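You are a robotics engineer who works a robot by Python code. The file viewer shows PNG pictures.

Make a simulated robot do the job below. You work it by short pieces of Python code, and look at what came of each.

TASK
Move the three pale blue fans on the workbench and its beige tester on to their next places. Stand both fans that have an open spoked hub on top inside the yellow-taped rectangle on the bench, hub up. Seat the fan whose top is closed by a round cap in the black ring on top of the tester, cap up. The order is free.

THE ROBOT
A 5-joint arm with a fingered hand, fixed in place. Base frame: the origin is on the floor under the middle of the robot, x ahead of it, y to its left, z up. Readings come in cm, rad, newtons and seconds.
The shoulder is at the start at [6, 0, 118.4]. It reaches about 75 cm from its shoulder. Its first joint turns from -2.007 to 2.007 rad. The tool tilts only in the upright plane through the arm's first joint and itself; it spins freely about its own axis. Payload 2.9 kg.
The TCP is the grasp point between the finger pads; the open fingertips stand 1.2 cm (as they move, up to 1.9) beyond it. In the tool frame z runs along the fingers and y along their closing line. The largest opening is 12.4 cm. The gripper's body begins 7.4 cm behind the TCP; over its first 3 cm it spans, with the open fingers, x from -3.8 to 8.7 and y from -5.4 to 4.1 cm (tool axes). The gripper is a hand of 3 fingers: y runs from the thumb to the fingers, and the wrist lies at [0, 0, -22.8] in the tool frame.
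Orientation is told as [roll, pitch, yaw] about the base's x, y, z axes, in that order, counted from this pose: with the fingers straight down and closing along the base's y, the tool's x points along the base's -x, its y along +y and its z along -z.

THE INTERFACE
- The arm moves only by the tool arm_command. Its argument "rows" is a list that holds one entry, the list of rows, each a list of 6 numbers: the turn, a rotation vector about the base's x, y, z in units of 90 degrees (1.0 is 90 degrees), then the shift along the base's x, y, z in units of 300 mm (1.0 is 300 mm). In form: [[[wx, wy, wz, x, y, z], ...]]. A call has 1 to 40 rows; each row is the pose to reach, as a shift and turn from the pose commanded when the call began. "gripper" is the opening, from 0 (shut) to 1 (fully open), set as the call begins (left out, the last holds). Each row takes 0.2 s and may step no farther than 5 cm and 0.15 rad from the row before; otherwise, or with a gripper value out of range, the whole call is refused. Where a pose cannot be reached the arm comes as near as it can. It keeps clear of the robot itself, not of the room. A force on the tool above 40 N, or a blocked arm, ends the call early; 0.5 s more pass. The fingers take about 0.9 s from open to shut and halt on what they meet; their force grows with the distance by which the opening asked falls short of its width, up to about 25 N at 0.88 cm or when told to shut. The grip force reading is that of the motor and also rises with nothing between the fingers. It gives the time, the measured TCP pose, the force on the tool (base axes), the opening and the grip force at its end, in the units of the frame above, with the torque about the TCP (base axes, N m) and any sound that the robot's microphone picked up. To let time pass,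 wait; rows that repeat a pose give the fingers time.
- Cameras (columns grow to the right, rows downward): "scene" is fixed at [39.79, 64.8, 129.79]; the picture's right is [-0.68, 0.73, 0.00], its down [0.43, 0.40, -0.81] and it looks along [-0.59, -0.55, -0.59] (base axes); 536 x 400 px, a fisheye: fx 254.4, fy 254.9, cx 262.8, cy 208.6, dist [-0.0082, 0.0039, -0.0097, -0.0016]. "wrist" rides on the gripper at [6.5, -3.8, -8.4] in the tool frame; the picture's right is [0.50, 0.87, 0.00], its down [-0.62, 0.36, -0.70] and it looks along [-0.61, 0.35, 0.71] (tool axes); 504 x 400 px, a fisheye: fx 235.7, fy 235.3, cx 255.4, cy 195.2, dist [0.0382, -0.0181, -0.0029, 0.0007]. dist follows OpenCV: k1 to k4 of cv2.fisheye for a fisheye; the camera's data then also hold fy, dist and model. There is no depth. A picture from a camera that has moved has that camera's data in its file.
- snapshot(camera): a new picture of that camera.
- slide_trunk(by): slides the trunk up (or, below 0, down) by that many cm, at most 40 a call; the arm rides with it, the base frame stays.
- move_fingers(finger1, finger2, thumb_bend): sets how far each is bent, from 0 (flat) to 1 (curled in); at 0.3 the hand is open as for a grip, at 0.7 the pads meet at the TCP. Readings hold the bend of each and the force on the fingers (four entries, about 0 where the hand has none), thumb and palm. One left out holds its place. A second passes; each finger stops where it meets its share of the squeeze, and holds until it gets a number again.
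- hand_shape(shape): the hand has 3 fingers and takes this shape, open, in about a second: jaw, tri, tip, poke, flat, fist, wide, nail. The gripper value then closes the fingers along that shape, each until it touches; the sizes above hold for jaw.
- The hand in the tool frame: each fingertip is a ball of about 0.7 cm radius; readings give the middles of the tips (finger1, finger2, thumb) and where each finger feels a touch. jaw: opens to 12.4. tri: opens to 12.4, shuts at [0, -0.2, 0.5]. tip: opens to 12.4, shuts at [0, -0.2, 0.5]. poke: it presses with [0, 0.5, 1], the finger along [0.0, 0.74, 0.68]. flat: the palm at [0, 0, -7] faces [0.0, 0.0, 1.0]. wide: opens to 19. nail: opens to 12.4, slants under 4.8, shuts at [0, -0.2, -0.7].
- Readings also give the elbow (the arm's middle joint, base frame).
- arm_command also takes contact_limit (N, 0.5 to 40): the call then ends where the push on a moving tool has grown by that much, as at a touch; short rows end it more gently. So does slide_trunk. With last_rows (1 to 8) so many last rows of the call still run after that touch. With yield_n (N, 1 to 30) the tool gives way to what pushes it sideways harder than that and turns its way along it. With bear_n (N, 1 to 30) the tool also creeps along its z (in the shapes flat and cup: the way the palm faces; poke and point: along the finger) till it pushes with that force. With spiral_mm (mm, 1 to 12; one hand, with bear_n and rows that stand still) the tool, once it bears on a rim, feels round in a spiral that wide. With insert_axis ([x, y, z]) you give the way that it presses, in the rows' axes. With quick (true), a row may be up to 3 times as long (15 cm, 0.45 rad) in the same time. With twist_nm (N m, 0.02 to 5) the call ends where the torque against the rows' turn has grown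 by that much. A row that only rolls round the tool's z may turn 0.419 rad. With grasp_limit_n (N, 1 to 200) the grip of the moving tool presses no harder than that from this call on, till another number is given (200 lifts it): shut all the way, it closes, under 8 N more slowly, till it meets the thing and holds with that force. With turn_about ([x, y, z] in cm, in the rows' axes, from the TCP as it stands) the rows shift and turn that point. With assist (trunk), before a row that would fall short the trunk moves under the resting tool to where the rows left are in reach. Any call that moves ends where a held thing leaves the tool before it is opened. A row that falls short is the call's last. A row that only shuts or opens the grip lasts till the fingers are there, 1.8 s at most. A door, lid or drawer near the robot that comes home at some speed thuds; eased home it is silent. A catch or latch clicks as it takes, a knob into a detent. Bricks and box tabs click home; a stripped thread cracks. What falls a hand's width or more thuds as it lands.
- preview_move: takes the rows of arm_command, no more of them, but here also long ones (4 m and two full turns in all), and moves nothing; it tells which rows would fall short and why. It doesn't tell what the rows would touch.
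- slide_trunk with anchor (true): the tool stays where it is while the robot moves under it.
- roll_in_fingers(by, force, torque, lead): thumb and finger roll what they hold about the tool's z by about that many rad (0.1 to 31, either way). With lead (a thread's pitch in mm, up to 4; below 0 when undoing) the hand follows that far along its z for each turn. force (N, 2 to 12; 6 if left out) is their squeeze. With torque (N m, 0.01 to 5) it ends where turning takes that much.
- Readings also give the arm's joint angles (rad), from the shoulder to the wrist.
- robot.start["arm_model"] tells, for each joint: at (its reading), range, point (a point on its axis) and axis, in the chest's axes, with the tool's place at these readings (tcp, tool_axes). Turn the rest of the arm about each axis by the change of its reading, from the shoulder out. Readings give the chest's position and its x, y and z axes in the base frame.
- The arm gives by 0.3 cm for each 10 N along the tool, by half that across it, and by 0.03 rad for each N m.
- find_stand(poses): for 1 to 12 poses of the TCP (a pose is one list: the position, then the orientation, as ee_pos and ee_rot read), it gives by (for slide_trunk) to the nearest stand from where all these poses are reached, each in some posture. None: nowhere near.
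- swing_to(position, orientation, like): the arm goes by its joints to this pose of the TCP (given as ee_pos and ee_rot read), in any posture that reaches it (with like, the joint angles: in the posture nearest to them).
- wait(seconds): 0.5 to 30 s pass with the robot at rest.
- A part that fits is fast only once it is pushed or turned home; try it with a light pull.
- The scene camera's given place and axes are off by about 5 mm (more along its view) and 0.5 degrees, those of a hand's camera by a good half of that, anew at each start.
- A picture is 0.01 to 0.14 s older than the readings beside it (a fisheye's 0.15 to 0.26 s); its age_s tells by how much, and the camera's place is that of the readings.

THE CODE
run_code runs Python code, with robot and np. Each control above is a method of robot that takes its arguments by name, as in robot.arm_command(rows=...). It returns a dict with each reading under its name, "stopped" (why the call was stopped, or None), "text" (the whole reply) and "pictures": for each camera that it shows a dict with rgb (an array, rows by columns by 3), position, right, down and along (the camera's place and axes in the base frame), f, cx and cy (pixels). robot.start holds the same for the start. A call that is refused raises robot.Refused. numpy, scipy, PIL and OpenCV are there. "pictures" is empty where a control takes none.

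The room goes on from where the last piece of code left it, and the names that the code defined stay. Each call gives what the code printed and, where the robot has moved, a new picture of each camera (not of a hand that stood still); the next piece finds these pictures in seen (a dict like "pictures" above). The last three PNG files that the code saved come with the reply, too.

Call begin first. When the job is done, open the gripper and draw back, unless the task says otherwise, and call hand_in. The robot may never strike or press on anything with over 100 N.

Request:
begin()

```text
The code runs in /workdir/runs/start0.
time: 0.0
ee_pos: [31.95, 8.28, 111.5]
ee_rot: [-0.002, -0.001, 0.0]
ft_force: [-1.2, 0.3, 0.6]
wrist_torque: [-0.03, 0.0, 0.01]
grip_width: 12.4
grip_force: 0.0
shape: jaw
bend: [0.3, 0.3, 0.3]
finger forces: [0.1, 0.0, 0.1, 0.1, 0.0, 0.1]
fingertips: [[5.92, 3.43, 0.45], [-5.87, 3.45, 0.48], [-0.01, -6.9, 0.52]]
joint angles: [-0.304, 0.164, 0.0, 2.129, 0.0, 0.848, -1.267]
elbow: [14.08, 2.4, 146.45]
trunk travel left (down, up): [-72.5, 26.5]
chest position: [0.05, 0.07, 118.33]
chest axes: [[1.0, -0.0002, 0.0], [0.0002, 1.0, -0.0014], [0.0, 0.0014, 1.0]]
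at 0 s; pictures: scene, wrist
```

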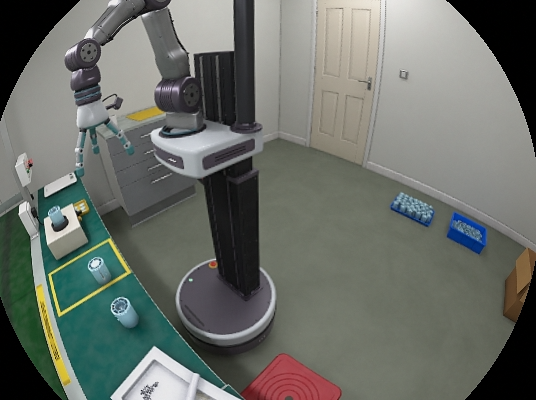

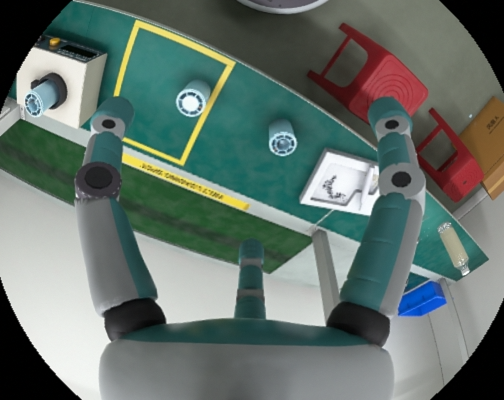

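```python
import numpy as np, cv2, json
from PIL import Image
s=robot.start
for k,v in s.items():
    if k!='pictures': print(k, v)
for c,p in s['pictures'].items():
    print(c,{k:v for k,v in p.items() if k!='rgb'})
def big(p,name,box=None,z=3):
    im=p['rgb']
    if box: im=im[box[1]:box[3],box[0]:box[2]]
    Image.fromarray(cv2.resize(im,None,fx=z,fy=z,interpolation=cv2.INTER_CUBIC)).save(name)
big(s['pictures']['scene'],'a.png',(0,140,220,400),5)
big(s['pictures']['wrist'],'b.png',(0,0,340,220),4)
```

```text
stopped None
text time: 0.0
ee_pos: [31.95, 8.28, 111.5]
ee_rot: [-0.002, -0.001, 0.0]
ft_force: [-1.2, 0.3, 0.6]
wrist_torque: [-0.03, 0.0, 0.01]
grip_width: 12.4
grip_force: 0.0
shape: jaw
bend: [0.3, 0.3, 0.3]
finger forces: [0.1, 0.0, 0.1, 0.1, 0.0, 0.1]
fingertips: [[5.92, 3.43, 0.45], [-5.87, 3.45, 0.48], [-0.01, -6.9, 0.52]]
joint angles: [-0.304, 0.164, 0.0, 2.129, 0.0, 0.848, -1.267]
elbow: [14.08, 2.4, 146.45]
trunk travel left (down, up): [-72.5, 26.5]
chest position: [0.05, 0.07, 118.33]
chest axes: [[1.0, -0.0002, 0.0], [0.0002, 1.0, -0.0014], [0.0, 0.0014, 1.0]]
time 0.0
ee_pos [31.95, 8.28, 111.5]
ee_rot [-0.002, -0.001, 0.0]
ft_force [-1.2, 0.3, 0.6]
wrist_torque [-0.03, 0.0, 0.01]
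grip_width 12.4
grip_force 0.0
shape jaw
bend [0.3, 0.3, 0.3]
finger forces [0.1, 0.0, 0.1, 0.1, 0.0, 0.1]
fingertips [[5.92, 3.43, 0.45], [-5.87, 3.45, 0.48], [-0.01, -6.9, 0.52]]
joint angles [-0.304, 0.164, 0.0, 2.129, 0.0, 0.848, -1.267]
elbow [14.08, 2.4, 146.45]
trunk travel left (down, up) [-72.5, 26.5]
chest position [0.05, 0.07, 118.33]
chest axes [[1.0, -0.0002, 0.0], [0.0002, 1.0, -0.0014], [0.0, 0.0014, 1.0]]
arm_model {'at': [-0.30439, 0.16424, 0.0, 2.12965, 0.0, 0.84771, -1.26641], 'range': [[-1.95477, 1.95477], [-0.31416, 2.70526], [0.0, 0.0], [0.03491, 2.56563], [0.0, 0.0], [-2.00713, 2.00713], [-3.00197, 3.00197]], 'point': [[6.0, -0.15, -9.99], [5.99, -0.17, 0.01], [7.37, 0.25, 8.71], [13.68, 2.21, 28.46], [20.93, 4.49, 26.15], [31.94, 7.96, 15.97], [31.94, 7.97, 8.97]], 'axis': [[0.0, 0.0014, -1.0], [-0.2996, 0.9541, 0.0013], [0.0, 0.0, 0.0], [-0.2996, 0.9541, 0.0013], [0.0, 0.0, 0.0], [-0.2996, 0.9541, 0.0013], [0.0001, 0.0014, -1.0]], 'slides': [False, False, False, False, False, False, False], 'tcp': [31.94, 7.99, -6.84], 'tool_axes': [[-1.0, 0.0002, -0.0001], [0.0002, 1.0, 0.0014], [0.0001, 0.0014, -1.0]]}
scene {'position': array([ 39.79,  64.8 , 129.79]), 'right': array([-0.6828,  0.7306,  0.    ]), 'down': array([ 0.4312,  0.403 , -0.8073]), 'along': array([-0.5898, -0.5512, -0.5902]), 'f': 254.4, 'cx': 262.8, 'cy': 208.6, 'fy': 254.9, 'dist': array([-0.0082,  0.0039, -0.0097, -0.0016]), 'model': 'fisheye', 'age_s': 0.171}
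wrist {'position': array([ 25.44,   4.55, 119.97]), 'right': array([-0.5003,  0.8659,  0.    ]), 'down': array([0.6172, 0.3565, 0.7015]), 'along': array([ 0.6073,  0.3509, -0.7128]), 'f': 235.7, 'cx': 255.4, 'cy': 195.2, 'fy': 235.3, 'dist': array([ 0.0382, -0.0181, -0.0029,  0.0007]), 'model': 'fisheye', 'age_s': 0.167}
at 0 s; pictures: a.png, b.png
```

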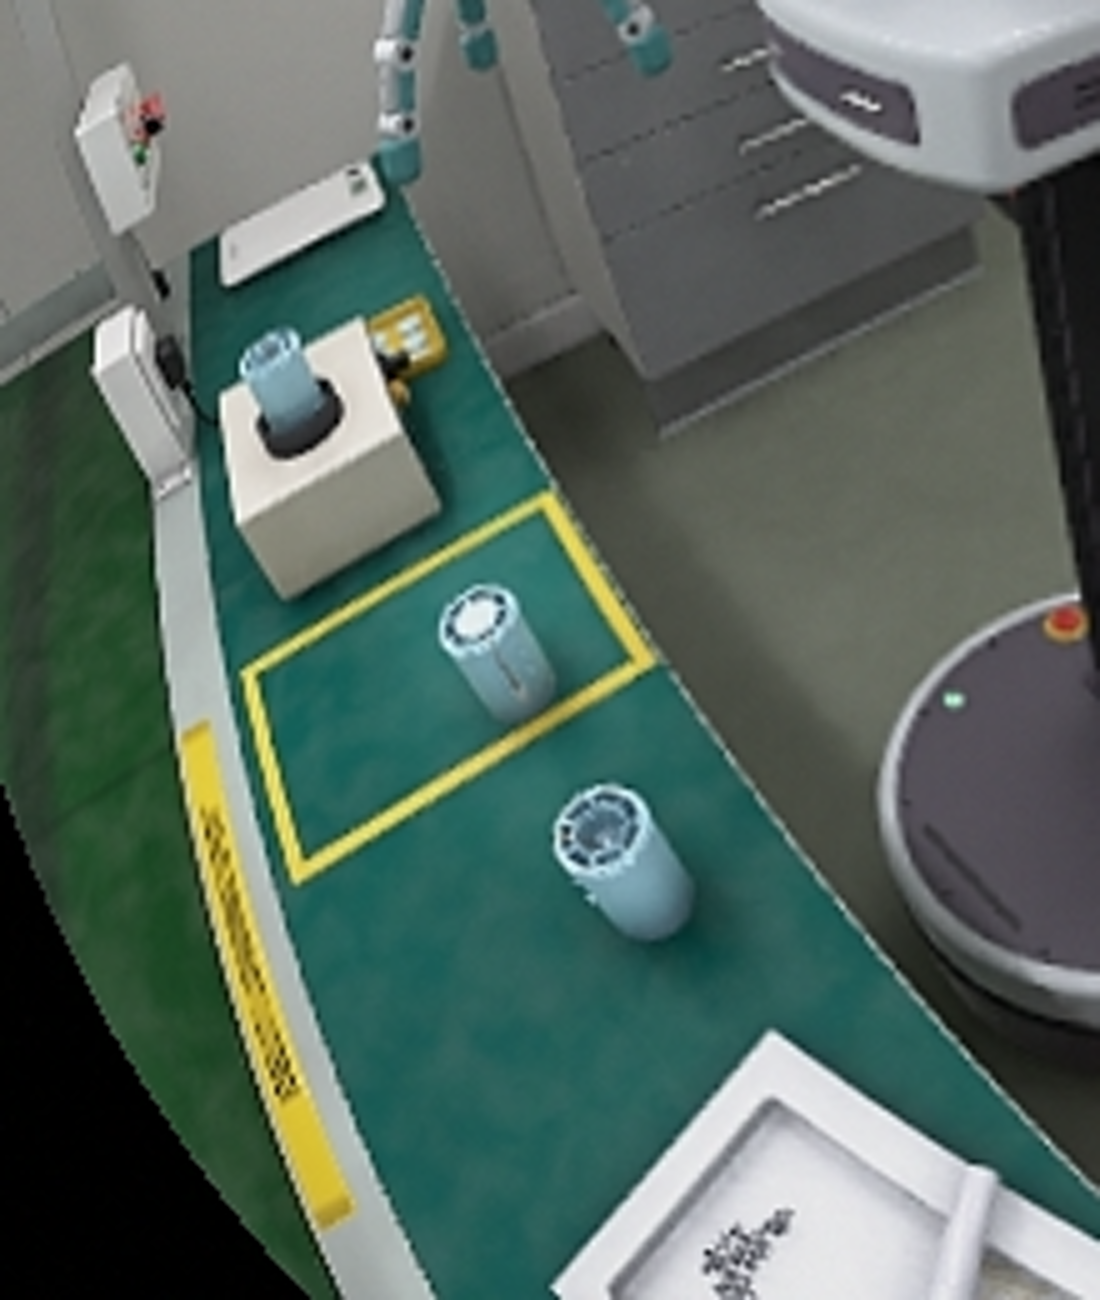

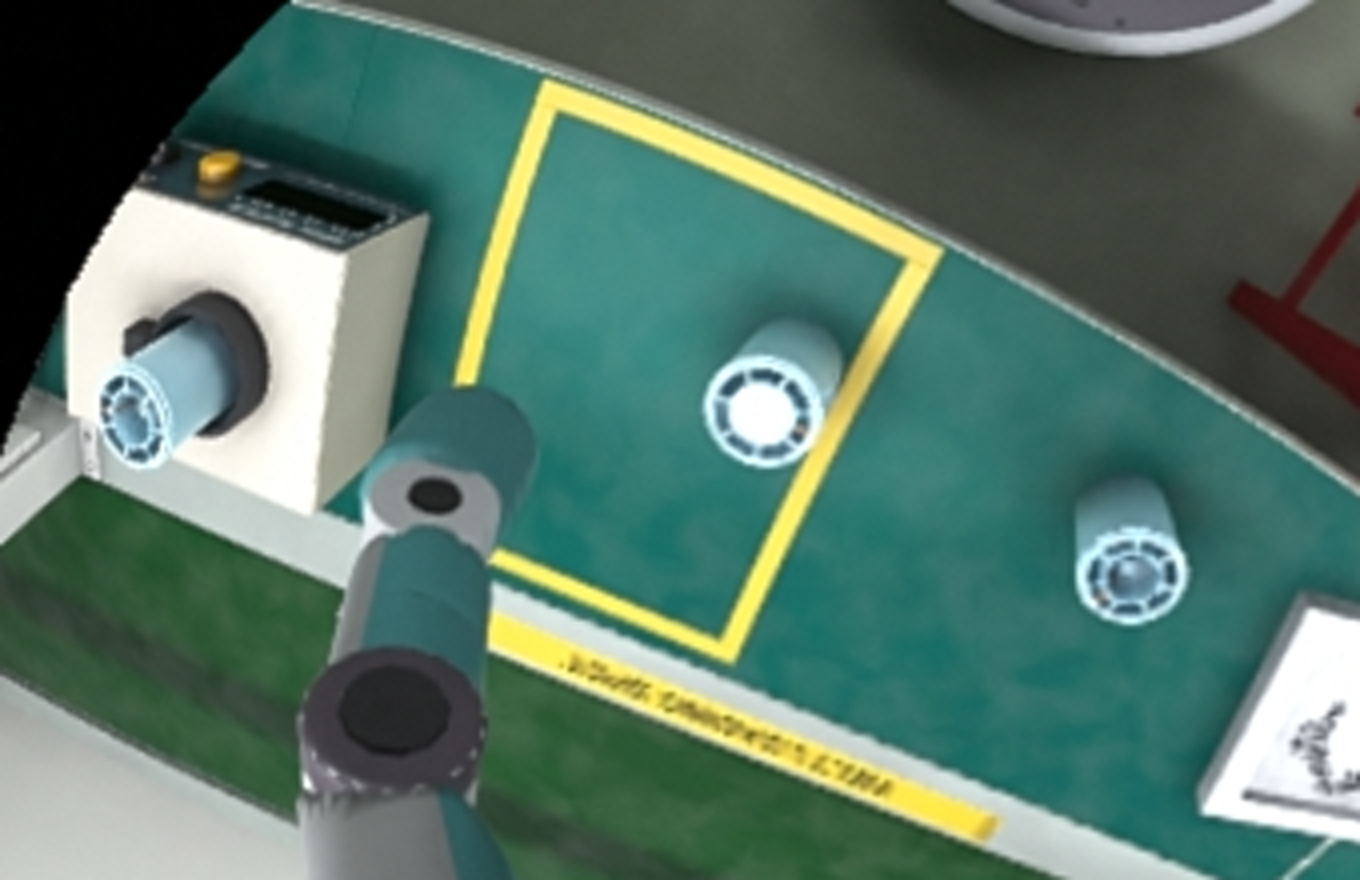

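```python
from scipy.spatial.transform import Rotation as Rot
def KD(p):
    return np.array([[p['f'],0,p['cx']],[0,p['fy'],p['cy']],[0,0,1.]]), np.array(p['dist'],float)
def camR(p): return np.stack([p['right'],p['down'],p['along']],1).astype(float)
def ray(p,uv):
    K,D=KD(p)
    x=(uv[0]-p['cx'])/p['f']; y=(uv[1]-p['cy'])/p['fy']
    td=np.hypot(x,y); t=td
    for i in range(30):
        f=t*(1+D[0]*t**2+D[1]*t**4+D[2]*t**6+D[3]*t**8)-td
        df=1+3*D[0]*t**2+5*D[1]*t**4+7*D[2]*t**6+9*D[3]*t**8
        t-=f/df
    d=np.array([np.sin(t)*x/max(td,1e-9),np.sin(t)*y/max(td,1e-9),np.cos(t)])
    d=camR(p)@d
    return np.array(p['position'],float), d/np.linalg.norm(d)
def proj(p,P):
    P=np.atleast_2d(np.array(P,float)); K,D=KD(p)
    c=(P-np.array(p['position']))@camR(p)
    r=np.hypot(c[:,0],c[:,1]); t=np.arctan2(r,c[:,2])
    td=t*(1+D[0]*t**2+D[1]*t**4+D[2]*t**6+D[3]*t**8)
    return np.stack([p['cx']+p['f']*td*c[:,0]/np.maximum(r,1e-9),p['cy']+p['fy']*td*c[:,1]/np.maximum(r,1e-9)],1)
def tri(*obs):
    A=np.zeros((3,3));b=np.zeros(3);rs=[]
    for p,uv in obs:
        o,d=ray(p,uv); M=np.eye(3)-np.outer(d,d); A+=M;b+=M@o; rs.append((o,M))
    X=np.linalg.solve(A,b)
    return X.round(2),[round(float(np.linalg.norm(M@(X-o))),2) for o,M in rs]
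def onz(p,uv,z):
    o,d=ray(p,uv); return (o+d*(z-o[2])/d[2]).round(2)
S0=s['pictures']['scene'];W0=s['pictures']['wrist']
def sa(x,y): return ((x+.5)/5-.5,140+(y+.5)/5-.5)
def wb(x,y): return ((x+.5)/4-.5,(y+.5)/4-.5)
for n,a,b in [('A top',(270,352),(132,414)),('B top',(478,618),(764,409)),('C top',(603,831),(1131,576)),
  ('rect near -y',(551,491),(544,80)),('rect near +y',(658,661),(945,251)),('rect far +y',(297,885),(735,663)),('tester top near +y',(398,441),(346,254)),('tester top far +y',(238,526),(315,514)),('tester bottom near +y',(441,511),(429,213))]:
    print(n,tri((S0,sa(*a)),(W0,wb(*b))))
```

```text
A top (array([ 50.37, -24.6 ,  90.32]), [0.19, 0.19])
B top (array([43.87,  2.45, 81.49]), [0.25, 0.25])
C top (array([43.36, 21.18, 81.25]), [0.37, 0.37])
rect near -y (array([ 35.4 , -14.54,  74.94]), [0.38, 0.38])
rect near +y (array([35.46,  6.52, 74.98]), [0.38, 0.38])
rect far +y (array([63.37,  6.35, 74.93]), [0.31, 0.31])
tester top near +y (array([ 44.05, -18.68,  82.21]), [0.22, 0.22])
tester top far +y (array([ 57.91, -17.98,  83.17]), [0.23, 0.23])
tester bottom near +y (array([ 43.57, -18.17,  75.67]), [0.28, 0.28])
at 0 s; pictures: none, as the robot has not moved
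```

```python
R0=np.diag([-1.,1,-1])
last=s
def Rof(e): return Rot.from_euler('xyz',e).as_matrix()@R0
cmd={'p':np.array(s['ee_pos'],float),'R':Rof([0,0,0])}
def show(r,extra=()):
    print({k:r.get(k) for k in ('time','stopped','ee_pos','ee_rot','ft_force','wrist_torque','grip_width','grip_force')+tuple(extra)})
def mkrows(p,R,step=3.0,astep=0.12,hold=0,ease=True):
    dp=np.array(p,float)-cmd['p']; rv=Rot.from_matrix(R@cmd['R'].T).as_rotvec()
    n=int(max(1,np.ceil(np.linalg.norm(dp)/step),np.ceil(np.linalg.norm(rv)/astep)))
    if ease and n>1:
        n=int(np.ceil(n*1.5)); t=np.arange(1,n+1)/n; f=3*t**2-2*t**3
    else: f=np.arange(1,n+1)/n
    f=list(f)+[1.0]*hold
    return [list(map(float,np.r_[rv*a/(np.pi/2),dp*a/30])) for a in f]
def go(p=None,yaw=None,e=None,step=3.0,astep=0.12,hold=0,ease=True,quiet=False,**kw):
    global last
    p=cmd['p'].copy() if p is None else np.array(p,float)
    R=cmd['R'] if (yaw is None and e is None) else Rof(e if e is not None else [0,0,yaw])
    rows=mkrows(p,R,step,astep,hold,ease)
    assert len(rows)<=40,len(rows)
    r=robot.arm_command(rows=[rows],**kw); last=r
    if r['stopped']:
        cmd['p']=np.array(r['ee_pos'],float); cmd['R']=Rof(r['ee_rot']); print(r['text'])
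    else:
        cmd['p']=p; cmd['R']=R
    if not quiet: show(r)
    return r
print(robot.preview_move(rows=[mkrows([46,-24,104],Rof([0,0,0]))])['text'])
r=go([46,-24,104],0)
print(r['text'])
W1=robot.snapshot(camera='wrist')['pictures']['wrist']
big(W1,'a.png',None,3)
```

```text
every row is in reach
fingertips at the last pose, as now bent (base frame): [[40.1, -20.7, 103.5], [51.9, -20.7, 103.5], [46.0, -31.0, 103.5]]
{'time': 4.5, 'stopped': None, 'ee_pos': [46.01, -24.01, 103.98], 'ee_rot': [0.0, -0.001, 0.0], 'ft_force': [0.5, 0.2, -0.1], 'wrist_torque': [-0.01, 0.04, -0.04], 'grip_width': 12.4, 'grip_force': 0.1}
time: 4.5
ee_pos: [46.01, -24.01, 103.98]
ee_rot: [0.0, -0.001, 0.0]
ft_force: [0.5, 0.2, -0.1]
wrist_torque: [-0.01, 0.04, -0.04]
grip_width: 12.4
grip_force: 0.1
shape: jaw
bend: [0.3, 0.3, 0.3]
finger forces: [0.0, 0.0, 0.1, 0.0, 0.0, 0.0]
fingertips: [[5.92, 3.43, 0.45], [-5.87, 3.45, 0.48], [-0.01, -6.9, 0.52]]
joint angles: [0.543, 0.892, 0.0, 1.155, 0.0, 1.093, -2.114]
elbow: [26.94, -13.16, 134.24]
joints allow a turn about the tool's z of: [5.061, -0.873]
trunk travel left (down, up): [-72.5, 26.5]
chest position: [0.19, 0.01, 118.39]
chest axes: [[1.0, 0.0, -0.0009], [0.0, 1.0, -0.0001], [0.0009, 0.0001, 1.0]]
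at 4 s; pictures: scene, wrist, a.png
```

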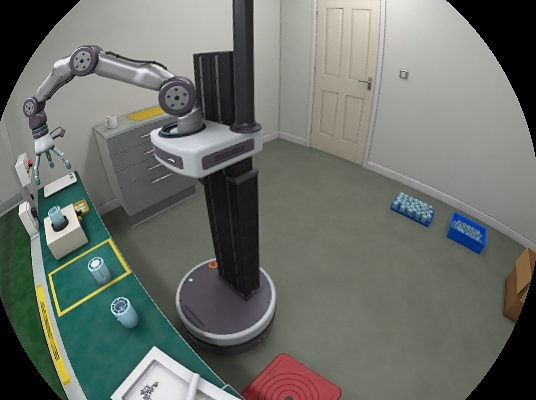

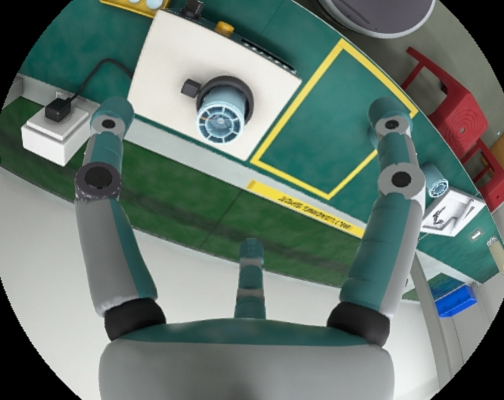

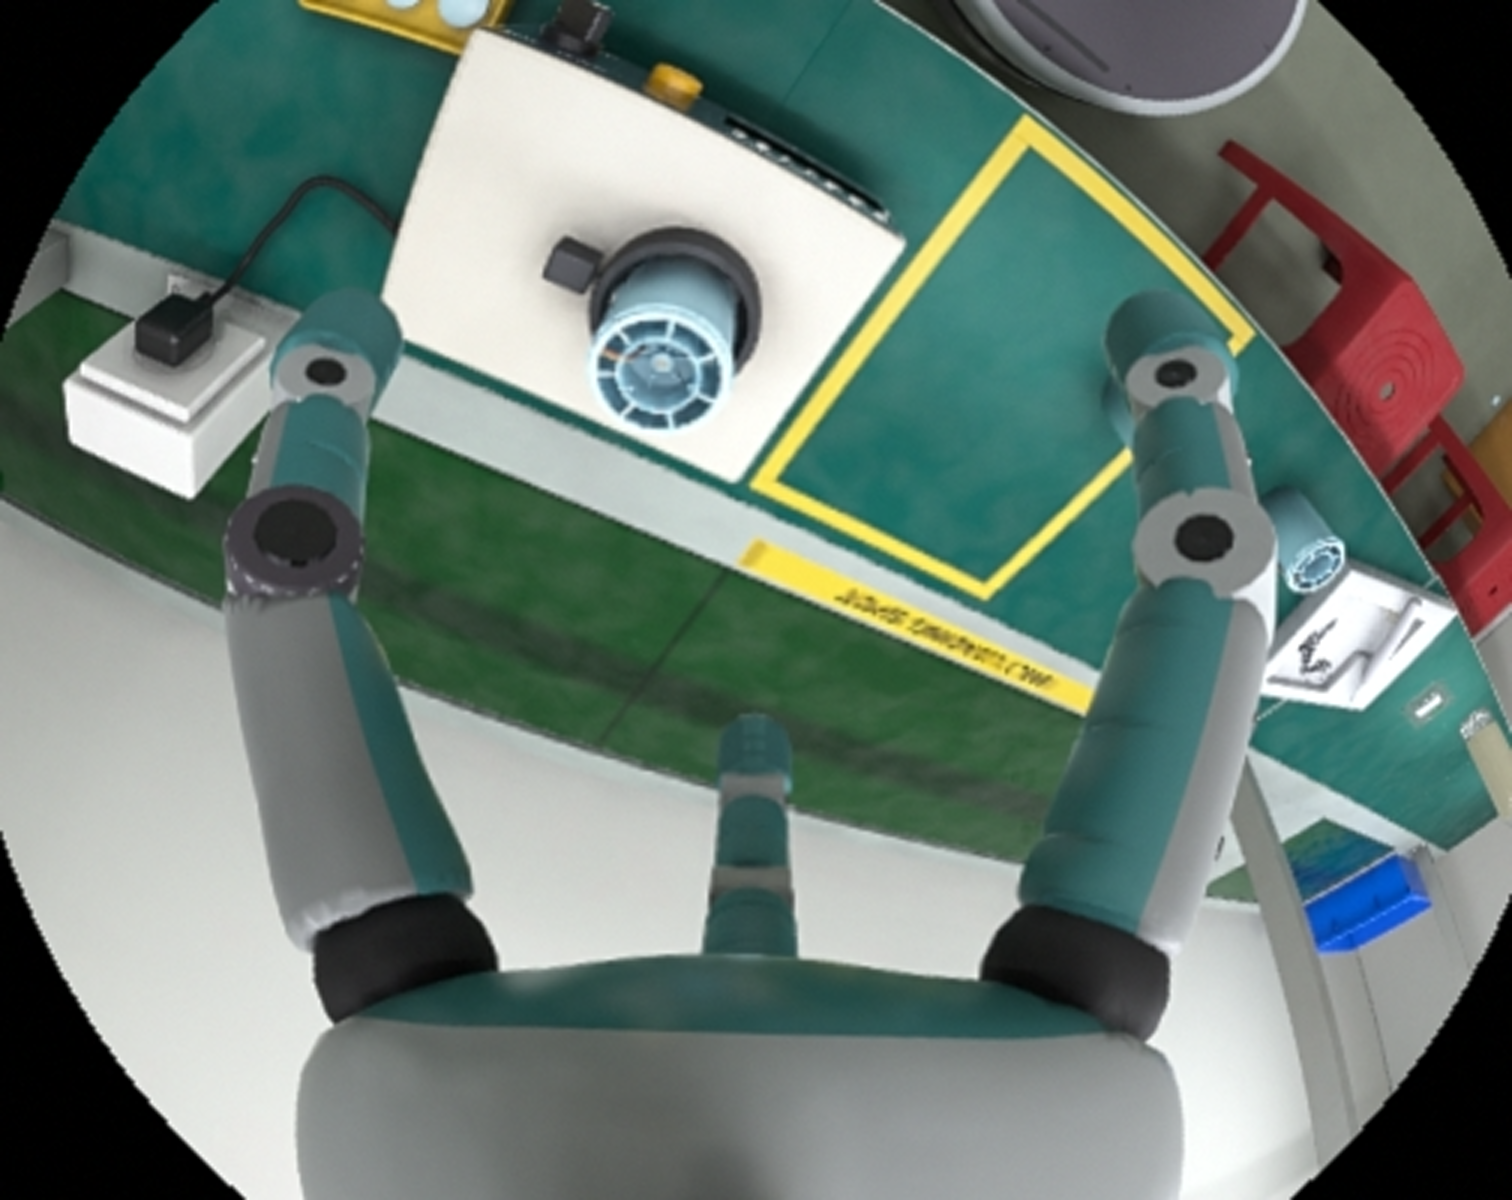

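```python
def snap(c='wrist'):
    robot.wait(seconds=0.5)
    return robot.snapshot(camera=c)['pictures'][c]
go([50,-24.5,98],0); VA=[snap()]
go(yaw=-1.6); VA.append(snap())
go(yaw=-3.1); VA.append(snap())
def crop(p,P,h=70,z=6):
    u=proj(p,P)[0]; x0=int(np.clip(u[0]-h,0,p['rgb'].shape[1]-2*h)); y0=int(np.clip(u[1]-h,0,p['rgb'].shape[0]-2*h))
    return cv2.resize(p['rgb'][y0:y0+2*h,x0:x0+2*h],None,fx=z,fy=z,interpolation=cv2.INTER_CUBIC),(x0,y0,z)
for i,p in enumerate(VA):
    im,o=crop(p,[50.4,-24.6,87]); print(o); Image.fromarray(im).save('abc'[i]+'.png')
```

```text
{'time': 5.9, 'stopped': None, 'ee_pos': [50.03, -24.55, 97.92], 'ee_rot': [0.0, 0.001, 0.0], 'ft_force': [0.3, -0.3, 0.5], 'wrist_torque': [-0.03, -0.06, -0.03], 'grip_width': 12.4, 'grip_force': 0.1}
{'time': 11.0, 'stopped': None, 'ee_pos': [50.02, -24.49, 97.91], 'ee_rot': [-0.004, 0.002, -1.601], 'ft_force': [0.3, 0.0, -0.5], 'wrist_torque': [0.02, 0.0, 0.0], 'grip_width': 12.4, 'grip_force': 0.1}
{'time': 15.8, 'stopped': None, 'ee_pos': [49.99, -24.54, 98.05], 'ee_rot': [-0.002, -0.002, -3.101], 'ft_force': [-0.4, 0.0, 0.2], 'wrist_torque': [0.01, -0.01, -0.02], 'grip_width': 12.4, 'grip_force': 0.0}
(182, 32, 6)
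(188, 30, 6)
(186, 25, 6)
at 16 s; pictures: scene, wrist, a.png, b.png, c.png
```

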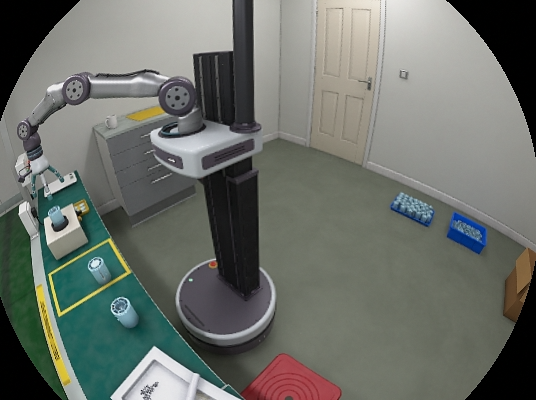

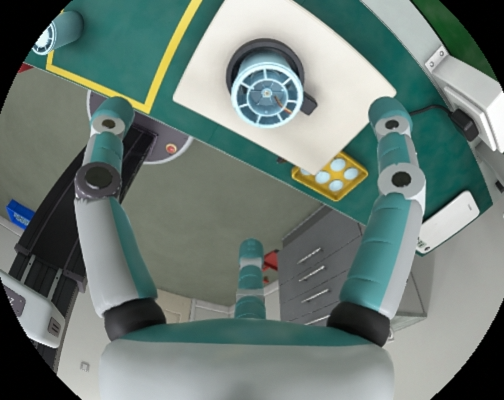

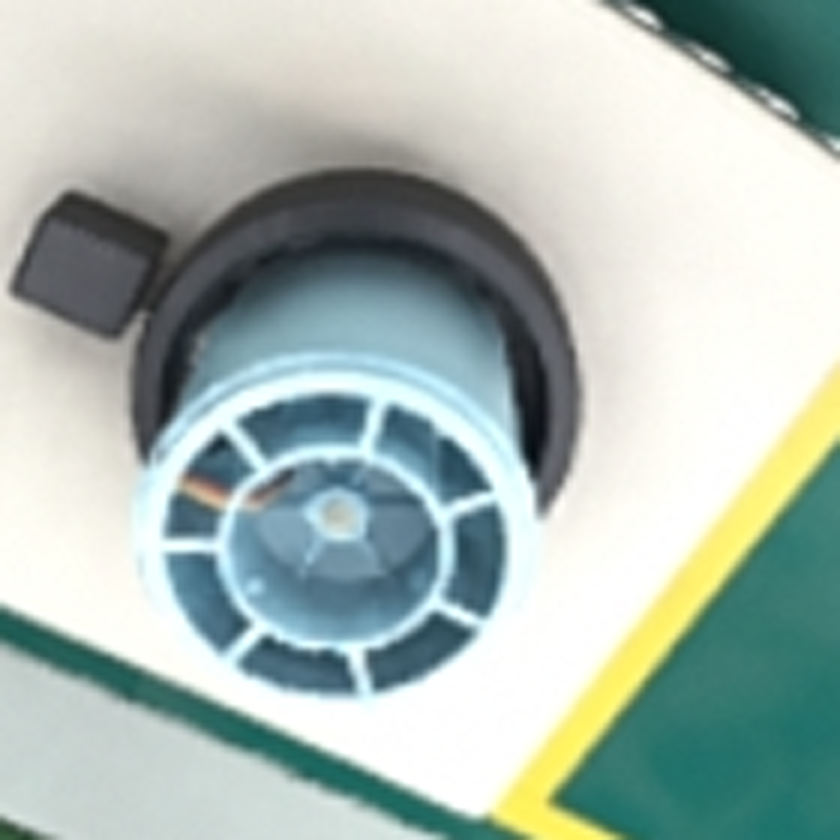

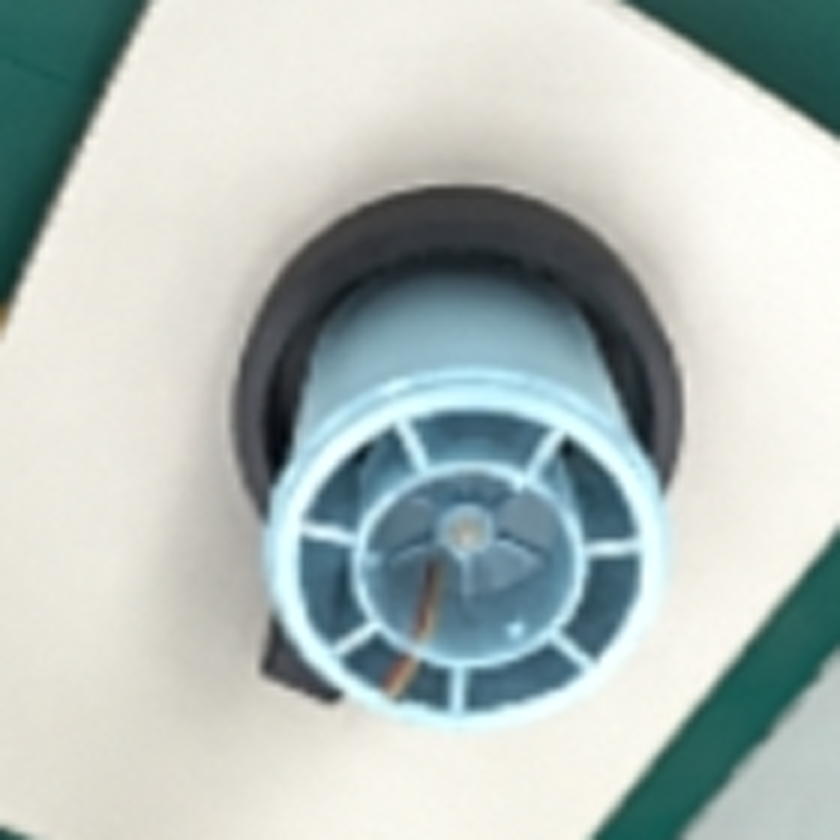

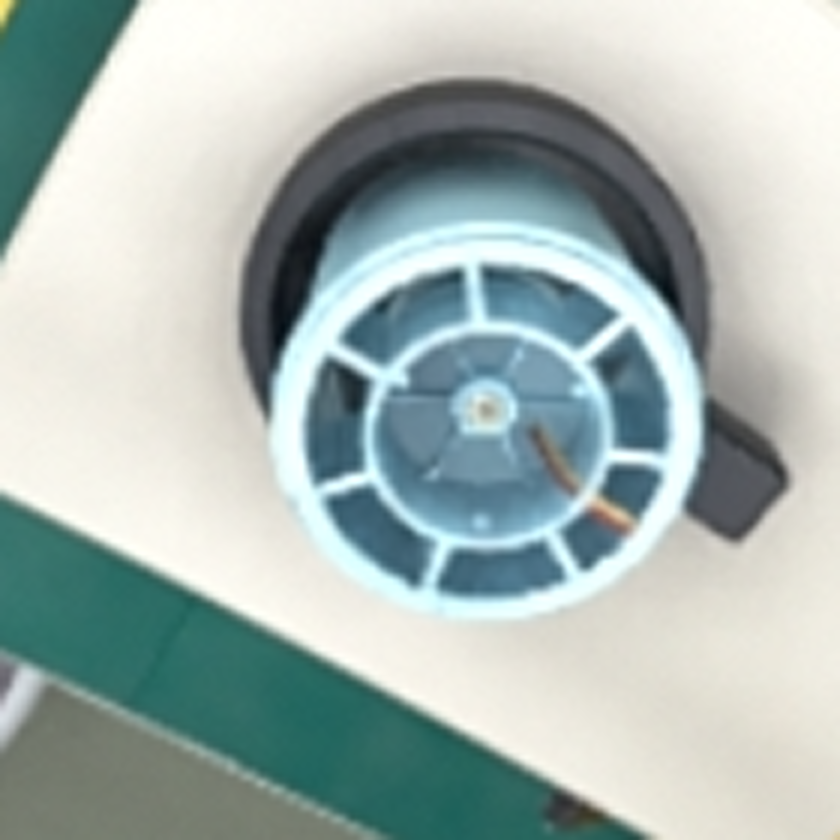

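```python
from scipy.optimize import least_squares
def un(o,pts): return [(o[0]+(x+.5)/o[2]-.5,o[1]+(y+.5)/o[2]-.5) for x,y in pts]
def onzf(p,uv,z):
    o,d=ray(p,uv); return (o+d*(z-o[2])/d[2])
def fitc(obs,x0,fixz=None):
    def f(x):
        z=x[2] if fixz is None else fixz
        return [np.linalg.norm(onzf(p,u,z)[:2]-x[:2])-x[3] for p,us in obs for u in us]+([x[2]-fixz] if fixz else [])
    r=least_squares(f,x0); return r.x.round(2), round(float(np.sqrt(np.mean(r.fun**2))),3)
oa=[(182,32,6),(188,30,6),(186,25,6)]
hub=[[(335,450),(448,550),(335,645),(221,548)],[(470,468),(583,565),(465,663),(356,562)],[(488,326),(607,435),(488,543),(371,435)]]
rim=[[(335,352),(538,540),(340,712),(135,545)],[(470,368),(672,555),(465,730),(264,555)],[(490,224),(705,425),(485,618),(272,425)]]
rin=[[(360,237),(165,380),(545,420),(230,275),(490,290)],[(460,252),(265,420),(655,430),(330,295),(590,300)],[(475,130),(272,310),(676,310),(340,178),(610,178)]]
for n,d in (('hub',hub),('rim',rim),('ring in',rin)):
    print(n,fitc([(VA[i],un(oa[i],d[i])) for i in range(3)],[50,-24,88,2]))
print('axle',tri(*[(VA[i],un(oa[i],[u])[0]) for i,u in enumerate([(338,514),(466,532),(486,408)])]))
print('block',tri((VA[0],un(oa[0],[(12,290)])[0]),(VA[2],un(oa[2],[(788,484)])[0])), tri((VA[0],un(oa[0],[(115,338)])[0]),(VA[2],un(oa[2],[(712,422)])[0])))
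print(onz(VA[0],un(oa[0],[(85,280)])[0],85), onz(VA[2],un(oa[2],[(735,480)])[0],85))
print(onz(VA[0],un(oa[0],[(85,280)])[0],84), onz(VA[2],un(oa[2],[(735,480)])[0],84))
```

```text
hub (array([ 51.48, -25.11,  89.54,   1.48]), 0.143)
rim (array([ 51.49, -25.11,  89.32,   2.72]), 0.142)
ring in (array([ 51.49, -25.08,  84.89,   3.1 ]), 0.169)
axle (array([ 51.47, -25.12,  88.39]), [0.2, 0.15, 0.25])
block (array([ 52.16, -30.91,  84.39]), [0.19, 0.19]) (array([ 52.25, -29.11,  84.33]), [0.13, 0.13])
[ 51.38 -30.01  85.  ] [ 51.75 -29.68  85.  ]
[ 51.75 -30.09  84.  ] [ 51.52 -30.1   84.  ]
at 16 s; pictures: none, as the robot has not moved
```

```python
go([44.5,2.3,99],-3.1)
go([44.5,2.3,90]); VB=[snap()]
go(yaw=-1.55); VB.append(snap())
go(yaw=0); VB.append(snap())
ob=[]
for i,p in enumerate(VB):
    im,o=crop(p,[44.5,2.3,79]); print(o); ob.append(o); Image.fromarray(im).save('abc'[i]+'.png')
```

```text
{'time': 20.3, 'stopped': None, 'ee_pos': [44.52, 2.32, 99.0], 'ee_rot': [0.0, -0.002, -3.101], 'ft_force': [-0.7, -0.4, -0.2], 'wrist_torque': [-0.05, 0.03, 0.0], 'grip_width': 12.4, 'grip_force': 0.1}
{'time': 21.8, 'stopped': None, 'ee_pos': [44.59, 2.19, 90.07], 'ee_rot': [0.002, -0.003, -3.102], 'ft_force': [0.2, 0.3, 0.9], 'wrist_torque': [0.0, 0.03, -0.01], 'grip_width': 12.4, 'grip_force': 0.1}
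{'time': 26.5, 'stopped': None, 'ee_pos': [44.61, 2.14, 90.06], 'ee_rot': [-0.004, -0.002, -1.548], 'ft_force': [-0.7, -0.3, 0.0], 'wrist_torque': [-0.04, -0.01, 0.03], 'grip_width': 12.4, 'grip_force': 0.1}
{'time': 31.3, 'stopped': None, 'ee_pos': [44.48, 2.21, 90.04], 'ee_rot': [-0.003, 0.003, 0.002], 'ft_force': [-0.7, 0.5, -0.2], 'wrist_torque': [-0.01, 0.01, 0.02], 'grip_width': 12.4, 'grip_force': 0.0}
(184, 27, 6)
(188, 26, 6)
(186, 28, 6)
at 32 s; pictures: scene, wrist, a.png, b.png, c.png
```

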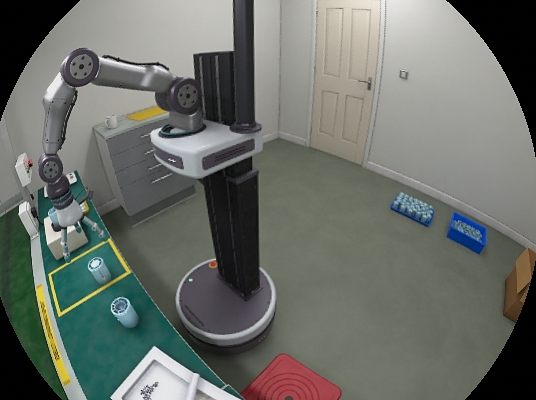

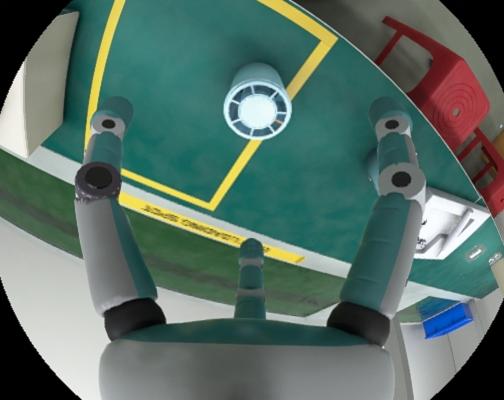

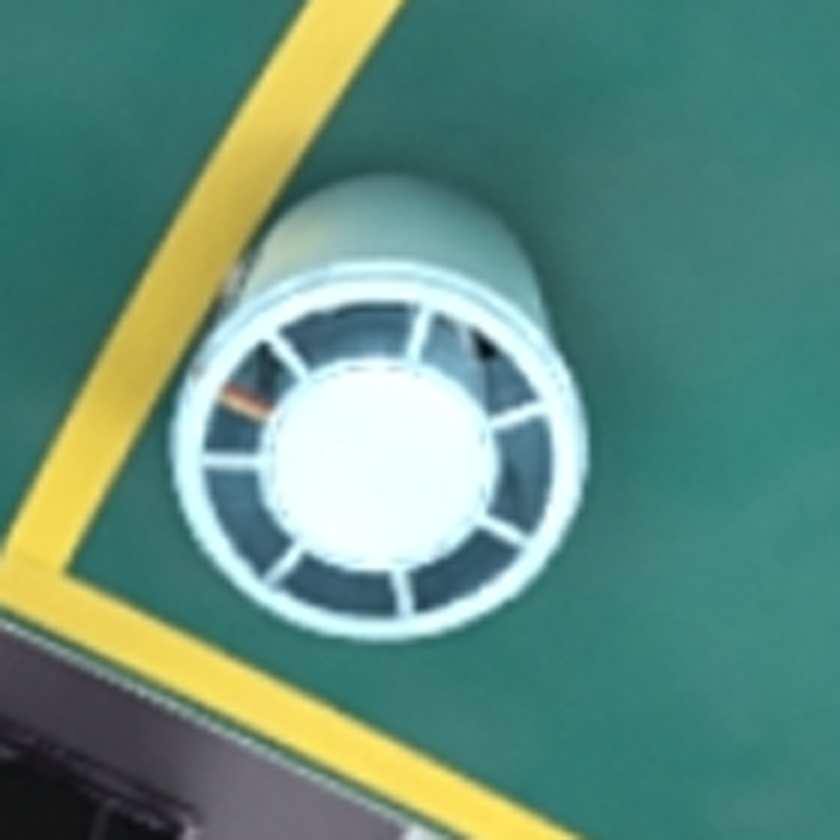

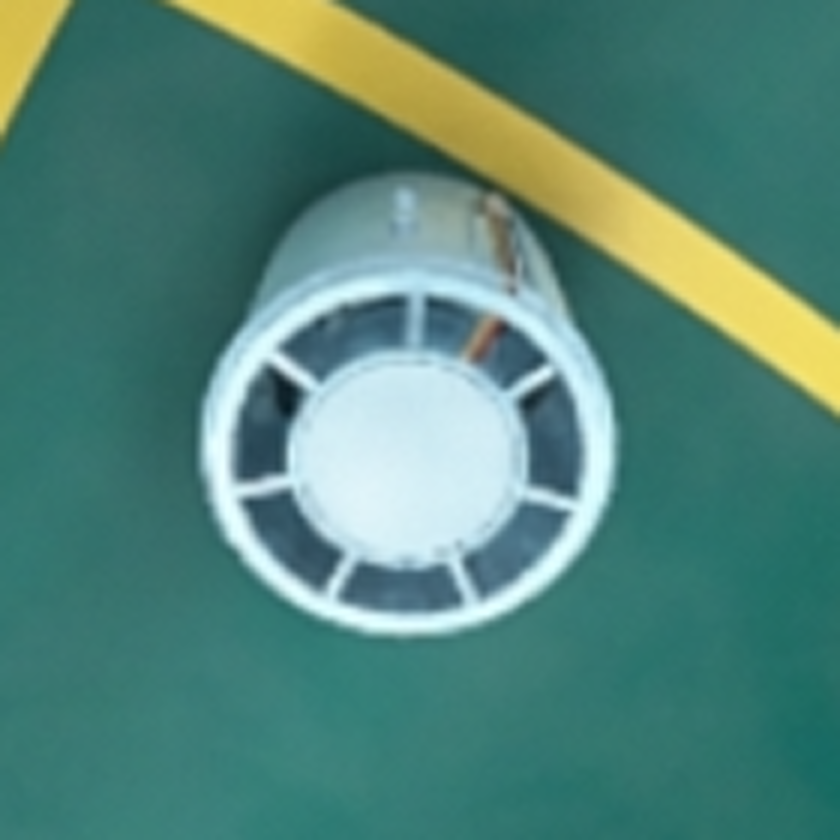

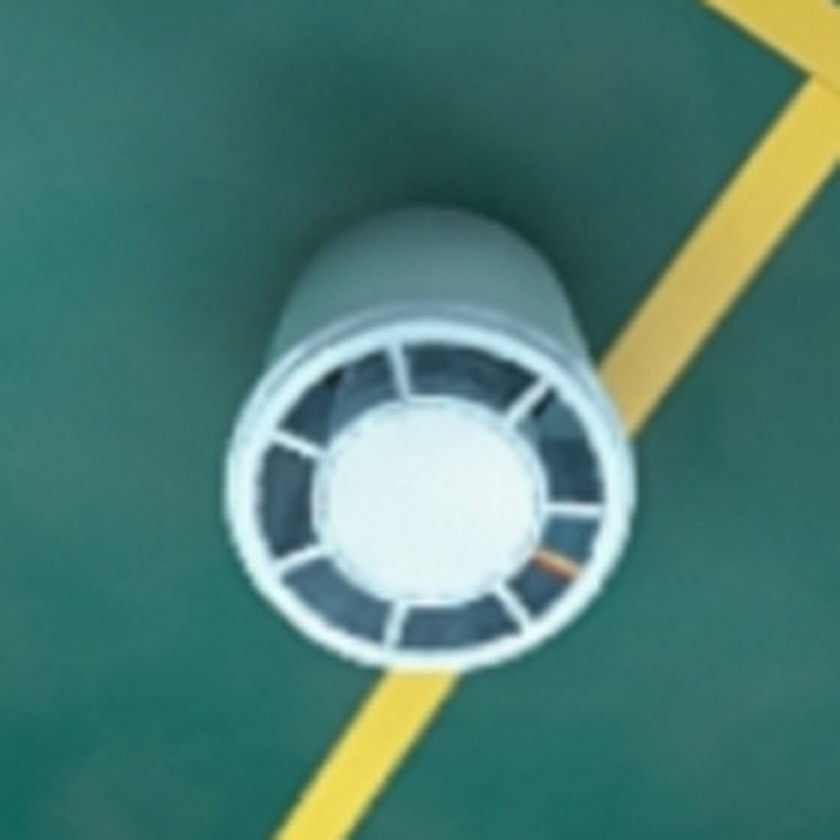

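```python
go([44,21,90],0); VC=[snap()]
go(yaw=-1.55); VC.append(snap())
go(yaw=-3.1); VC.append(snap())
oc=[]
for i,p in enumerate(VC):
    im,o=crop(p,[44,21,79]); print(o); oc.append(o); Image.fromarray(im).save('abc'[i]+'.png')
```

```text
{'time': 34.3, 'stopped': None, 'ee_pos': [44.21, 21.0, 89.9], 'ee_rot': [-0.004, 0.003, 0.0], 'ft_force': [0.4, 1.2, 0.5], 'wrist_torque': [0.0, -0.04, -0.03], 'grip_width': 12.4, 'grip_force': 0.0}
{'time': 39.1, 'stopped': None, 'ee_pos': [44.03, 20.9, 90.09], 'ee_rot': [-0.002, -0.003, -1.554], 'ft_force': [-0.3, 0.6, 0.8], 'wrist_torque': [0.04, -0.01, 0.03], 'grip_width': 12.4, 'grip_force': 0.0}
{'time': 43.9, 'stopped': None, 'ee_pos': [44.17, 20.89, 90.09], 'ee_rot': [0.0, 0.001, -3.098], 'ft_force': [-0.4, 0.0, 0.1], 'wrist_torque': [0.03, 0.02, 0.0], 'grip_width': 12.4, 'grip_force': 0.1}
(186, 28, 6)
(187, 26, 6)
(183, 28, 6)
at 44 s; pictures: scene, wrist, a.png, b.png, c.png
```

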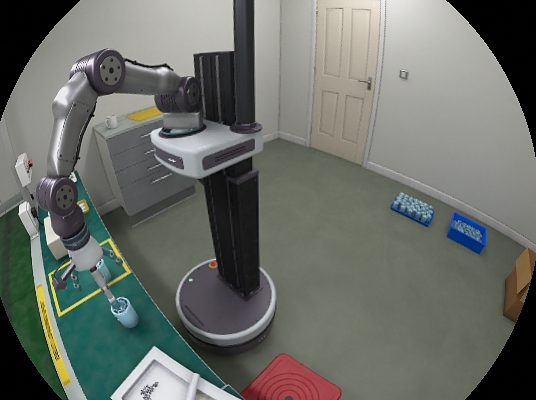

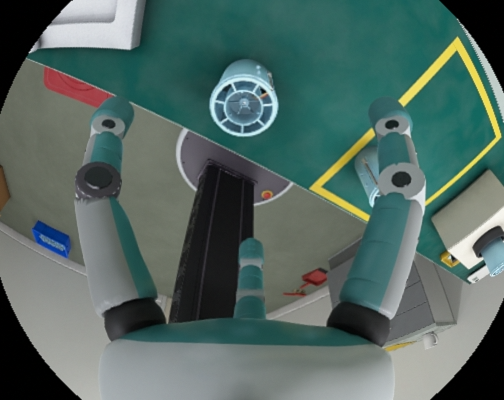

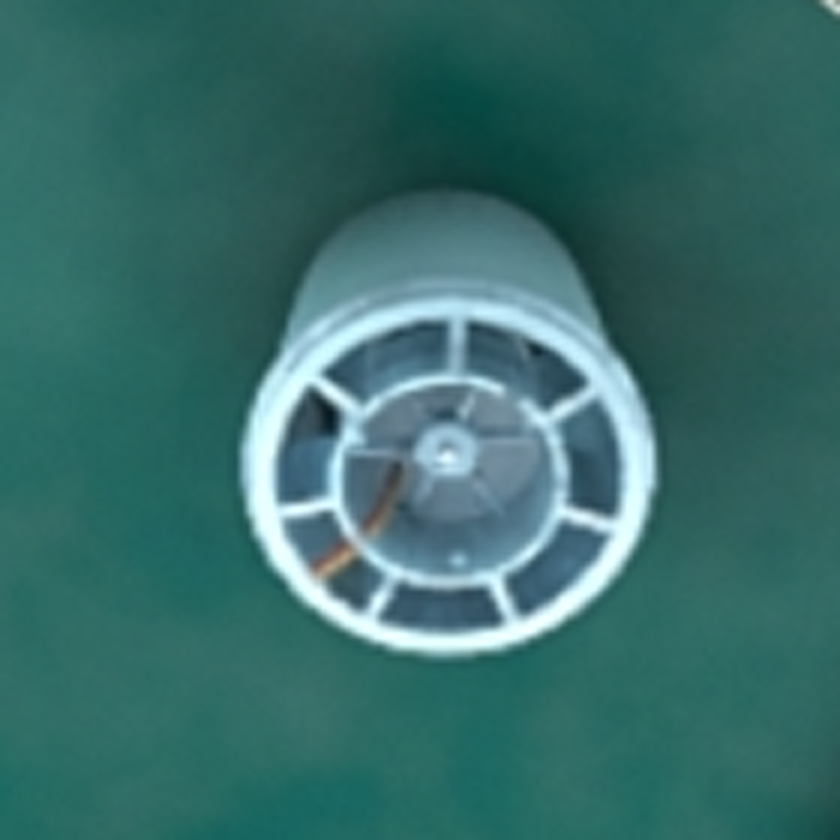

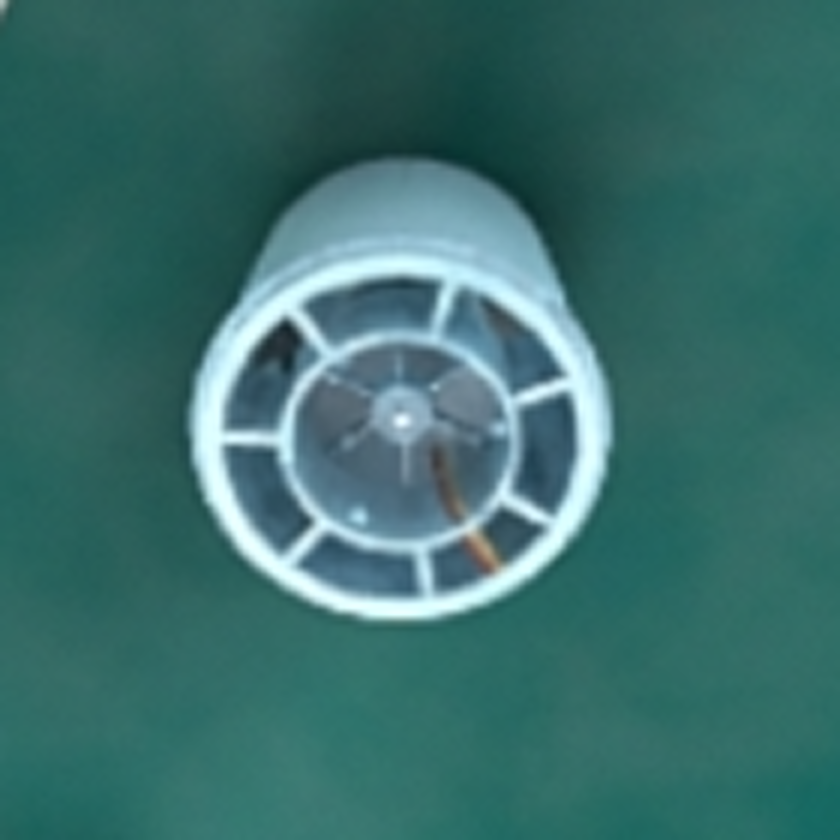

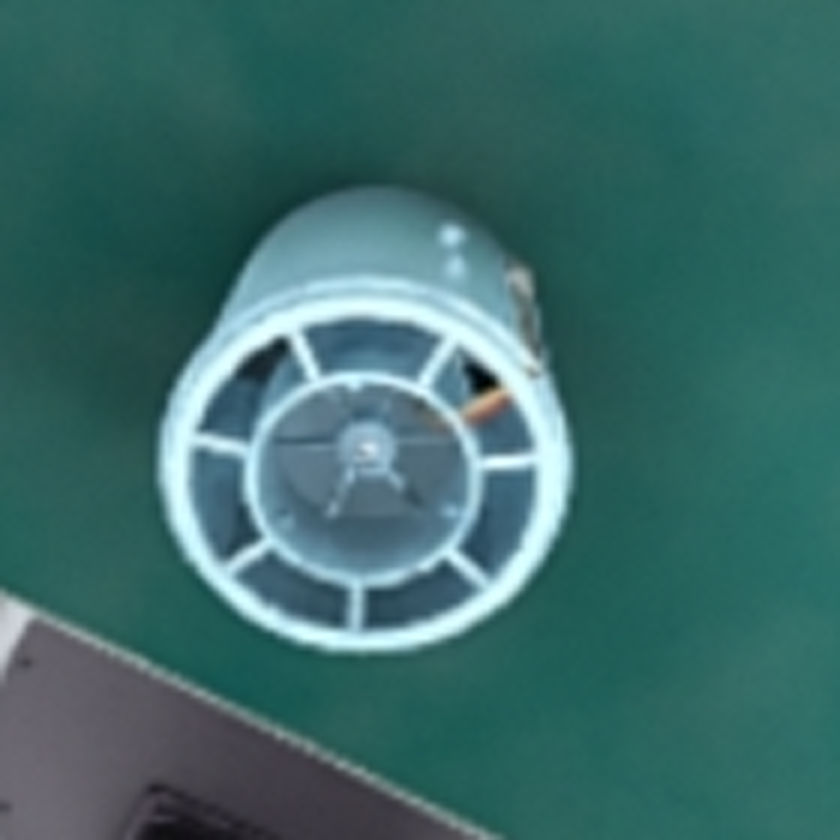

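```python
hubB=[[(380,358),(498,465),(380,570),(260,460)],[(408,350),(528,455),(408,566),(288,455)],[(430,395),(546,500),(430,605),(313,500)]]
rimB=[[(380,259),(589,450),(380,641),(171,450)],[(408,256),(618,445),(408,635),(200,440)],[(430,299),(636,490),(430,673),(224,490)]]
hubC=[[(448,376),(565,480),(448,584),(333,480)],[(400,335),(517,440),(400,547),(284,440)],[(363,377),(479,480),(363,584),(248,478)]]
rimC=[[(448,280),(657,470),(448,657),(241,468)],[(400,238),(611,425),(400,620),(190,425)],[(366,274),(573,470),(364,653),(158,465)]]
botB=[[(385,173),(290,212),(485,212)],[(405,172),(305,215)],[(432,206),(335,245),(525,245)]]
botC=[[(448,187),(350,225),(545,225)],[(402,156),(305,195),(500,195)],[(380,185),(280,225)]]
def corr(p,x):
    q=dict(p); Rc=camR(p); q['position']=np.array(p['position'])+Rc@x[:3]; R=Rc@Rot.from_rotvec(x[3:6]).as_matrix()
    q['right'],q['down'],q['along']=R.T; return q
def refine_corner(): pass
W1pts={'n-':(1027/3,114/3),'n+':(1256/3,334/3),'f+':(987/3,600/3),'f-':(748/3,487/3)}
W0pts={'n-':wb(544,80),'n+':wb(945,251),'f+':wb(735,663)}
sets=[('hubA',VA,oa,hub),('rimA',VA,oa,rim),('rin',VA,oa,rin),('hubB',VB,ob,hubB),('rimB',VB,ob,rimB),('hubC',VC,oc,hubC),('rimC',VC,oc,rimC),('botB',VB,ob,botB),('botC',VC,oc,botC)]
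x0=np.r_[np.zeros(6),[51.5,-25.1,89.5,1.5],[51.5,-25.1,89.5,2.7],[51.5,-25.1,85,3],[44.5,2.3,81.5,1.5],[44.5,2.3,81.5,2.7],[44,21,81.5,1.5],[44,21,81.5,2.7],[44.5,2.3,75,2.6],[44,21,75,2.6]]
tops=[[(W0,wb(132,414)),(W1,(661/3,370/3))],[(W0,wb(764,409))],[(W0,wb(1131,576)),(W1,(1314/3,564/3))]]
def F(x):
    res=list(x[:3]/0.3)+list(x[3:6]/0.005)
    C=x[6:].reshape(-1,4)
    for (n,V,o,d),c in zip(sets,C):
        for i in range(3):
            q=corr(V[i],x)
            for u in un(o[i],d[i]): res.append((np.linalg.norm(onzf(q,u,c[2])[:2]-c[:2])-c[3])/0.06)
    for k,obs in zip((0,3,5),tops):
        for p,u in obs: res+=list((proj(corr(p,x),C[k,:3])[0]-u)/0.7)
    res+=list((C[7,:2]-C[3,:2])/0.03)+list((C[8,:2]-C[5,:2])/0.03)+[(C[7,2]-C[8,2])/0.03,(C[7,3]-C[4,3]+0.07)/0.05,(C[8,3]-C[6,3]+0.07)/0.05]
    return np.array(res)
r=least_squares(F,x0); X=r.x; print(X[:6].round(4), np.sqrt(np.mean(r.fun**2)))
for (n,*_),c in zip(sets,X[6:].reshape(-1,4)): print(n,c.round(2))
XC=X[:6]
for k in W1pts:
    print(k,onz(corr(W1,XC),W1pts[k],75), onz(corr(W0,XC),W0pts[k],75) if k in W0pts else None)
# wire directions
for n,V,o,pts,c in (('A',VA,oa,[(180,485),(392,695),(632,527)],X[6:9]),('B',VB,ob,[(222,397),(497,322),(577,572)],X[18:21]),('C',VC,oc,[(312,574),(497,572),(505,397)],X[26:29])):
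    print(n,[round(float(np.degrees(np.arctan2(*(onzf(corr(V[i],XC),un(o[i],[pts[i]])[0],c[2])-c)[[1,0]]))),0) for i in range(3)])
```

```text
[ 0.2853 -0.0306  0.0255 -0.0058  0.0012 -0.0064] 0.8897919792495971
hubA [ 51.54 -25.05  89.71   1.47]
rimA [ 51.56 -25.06  89.52   2.69]
rin [ 51.57 -25.02  85.19   3.05]
hubB [44.49  2.68 81.45  1.51]
rimB [44.49  2.67 81.27  2.68]
hubC [43.7  21.44 81.31  1.48]
rimC [43.72 21.45 81.13  2.7 ]
botB [44.5   2.72 75.53  2.56]
botC [43.7  21.44 75.52  2.61]
n- [ 35.89 -14.58  75.  ] [ 36.03 -14.4   75.  ]
n+ [35.94  6.5  75.  ] [35.99  6.71 75.  ]
f+ [64.   6.7 75. ] [64.03  6.71 75.  ]
f- [ 64.12 -14.62  75.  ] None
A [-89.0, -87.0, -89.0]
B [94.0, 96.0, 92.0]
C [-23.0, -24.0, -24.0]
at 44 s; pictures: none, as the robot has not moved
```

```python
go([44,21,99],-2.6,quiet=True)
go([51.55,-25.05,98],-1.31)
for g in (0.75,0.6,0.45,0.35,0.75):
    r=go(gripper=g,hold=3,quiet=True); print(g,r['grip_width'],r['fingertips'],r['bend'])
```

```text
{'time': 52.0, 'stopped': None, 'ee_pos': [51.58, -25.2, 98.06], 'ee_rot': [-0.003, 0.003, -1.307], 'ft_force': [0.3, 0.7, -0.1], 'wrist_torque': [0.0, 0.02, -0.05], 'grip_width': 12.4, 'grip_force': 0.0}
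0.75 9.08 [[4.62, 2.73, 0.46], [-4.53, 2.72, 0.5], [-0.04, -5.37, 0.5]] [0.4, 0.4, 0.41]
0.6 7.42 [[3.82, 2.24, 0.42], [-3.8, 2.21, 0.49], [-0.01, -4.36, 0.45]] [0.46, 0.46, 0.46]
0.45 5.44 [[2.97, 1.68, 0.56], [-2.95, 1.72, 0.57], [0.04, -3.48, 0.44]] [0.52, 0.52, 0.52]
0.35 4.29 [[2.53, 1.48, 0.53], [-2.47, 1.45, 0.46], [0.0, -2.93, 0.53]] [0.56, 0.56, 0.56]
0.75 9.29 [[4.62, 2.67, 0.52], [-4.63, 2.61, 0.55], [-0.06, -5.34, 0.51]] [0.4, 0.4, 0.41]
at 60 s; pictures: scene, wrist
```

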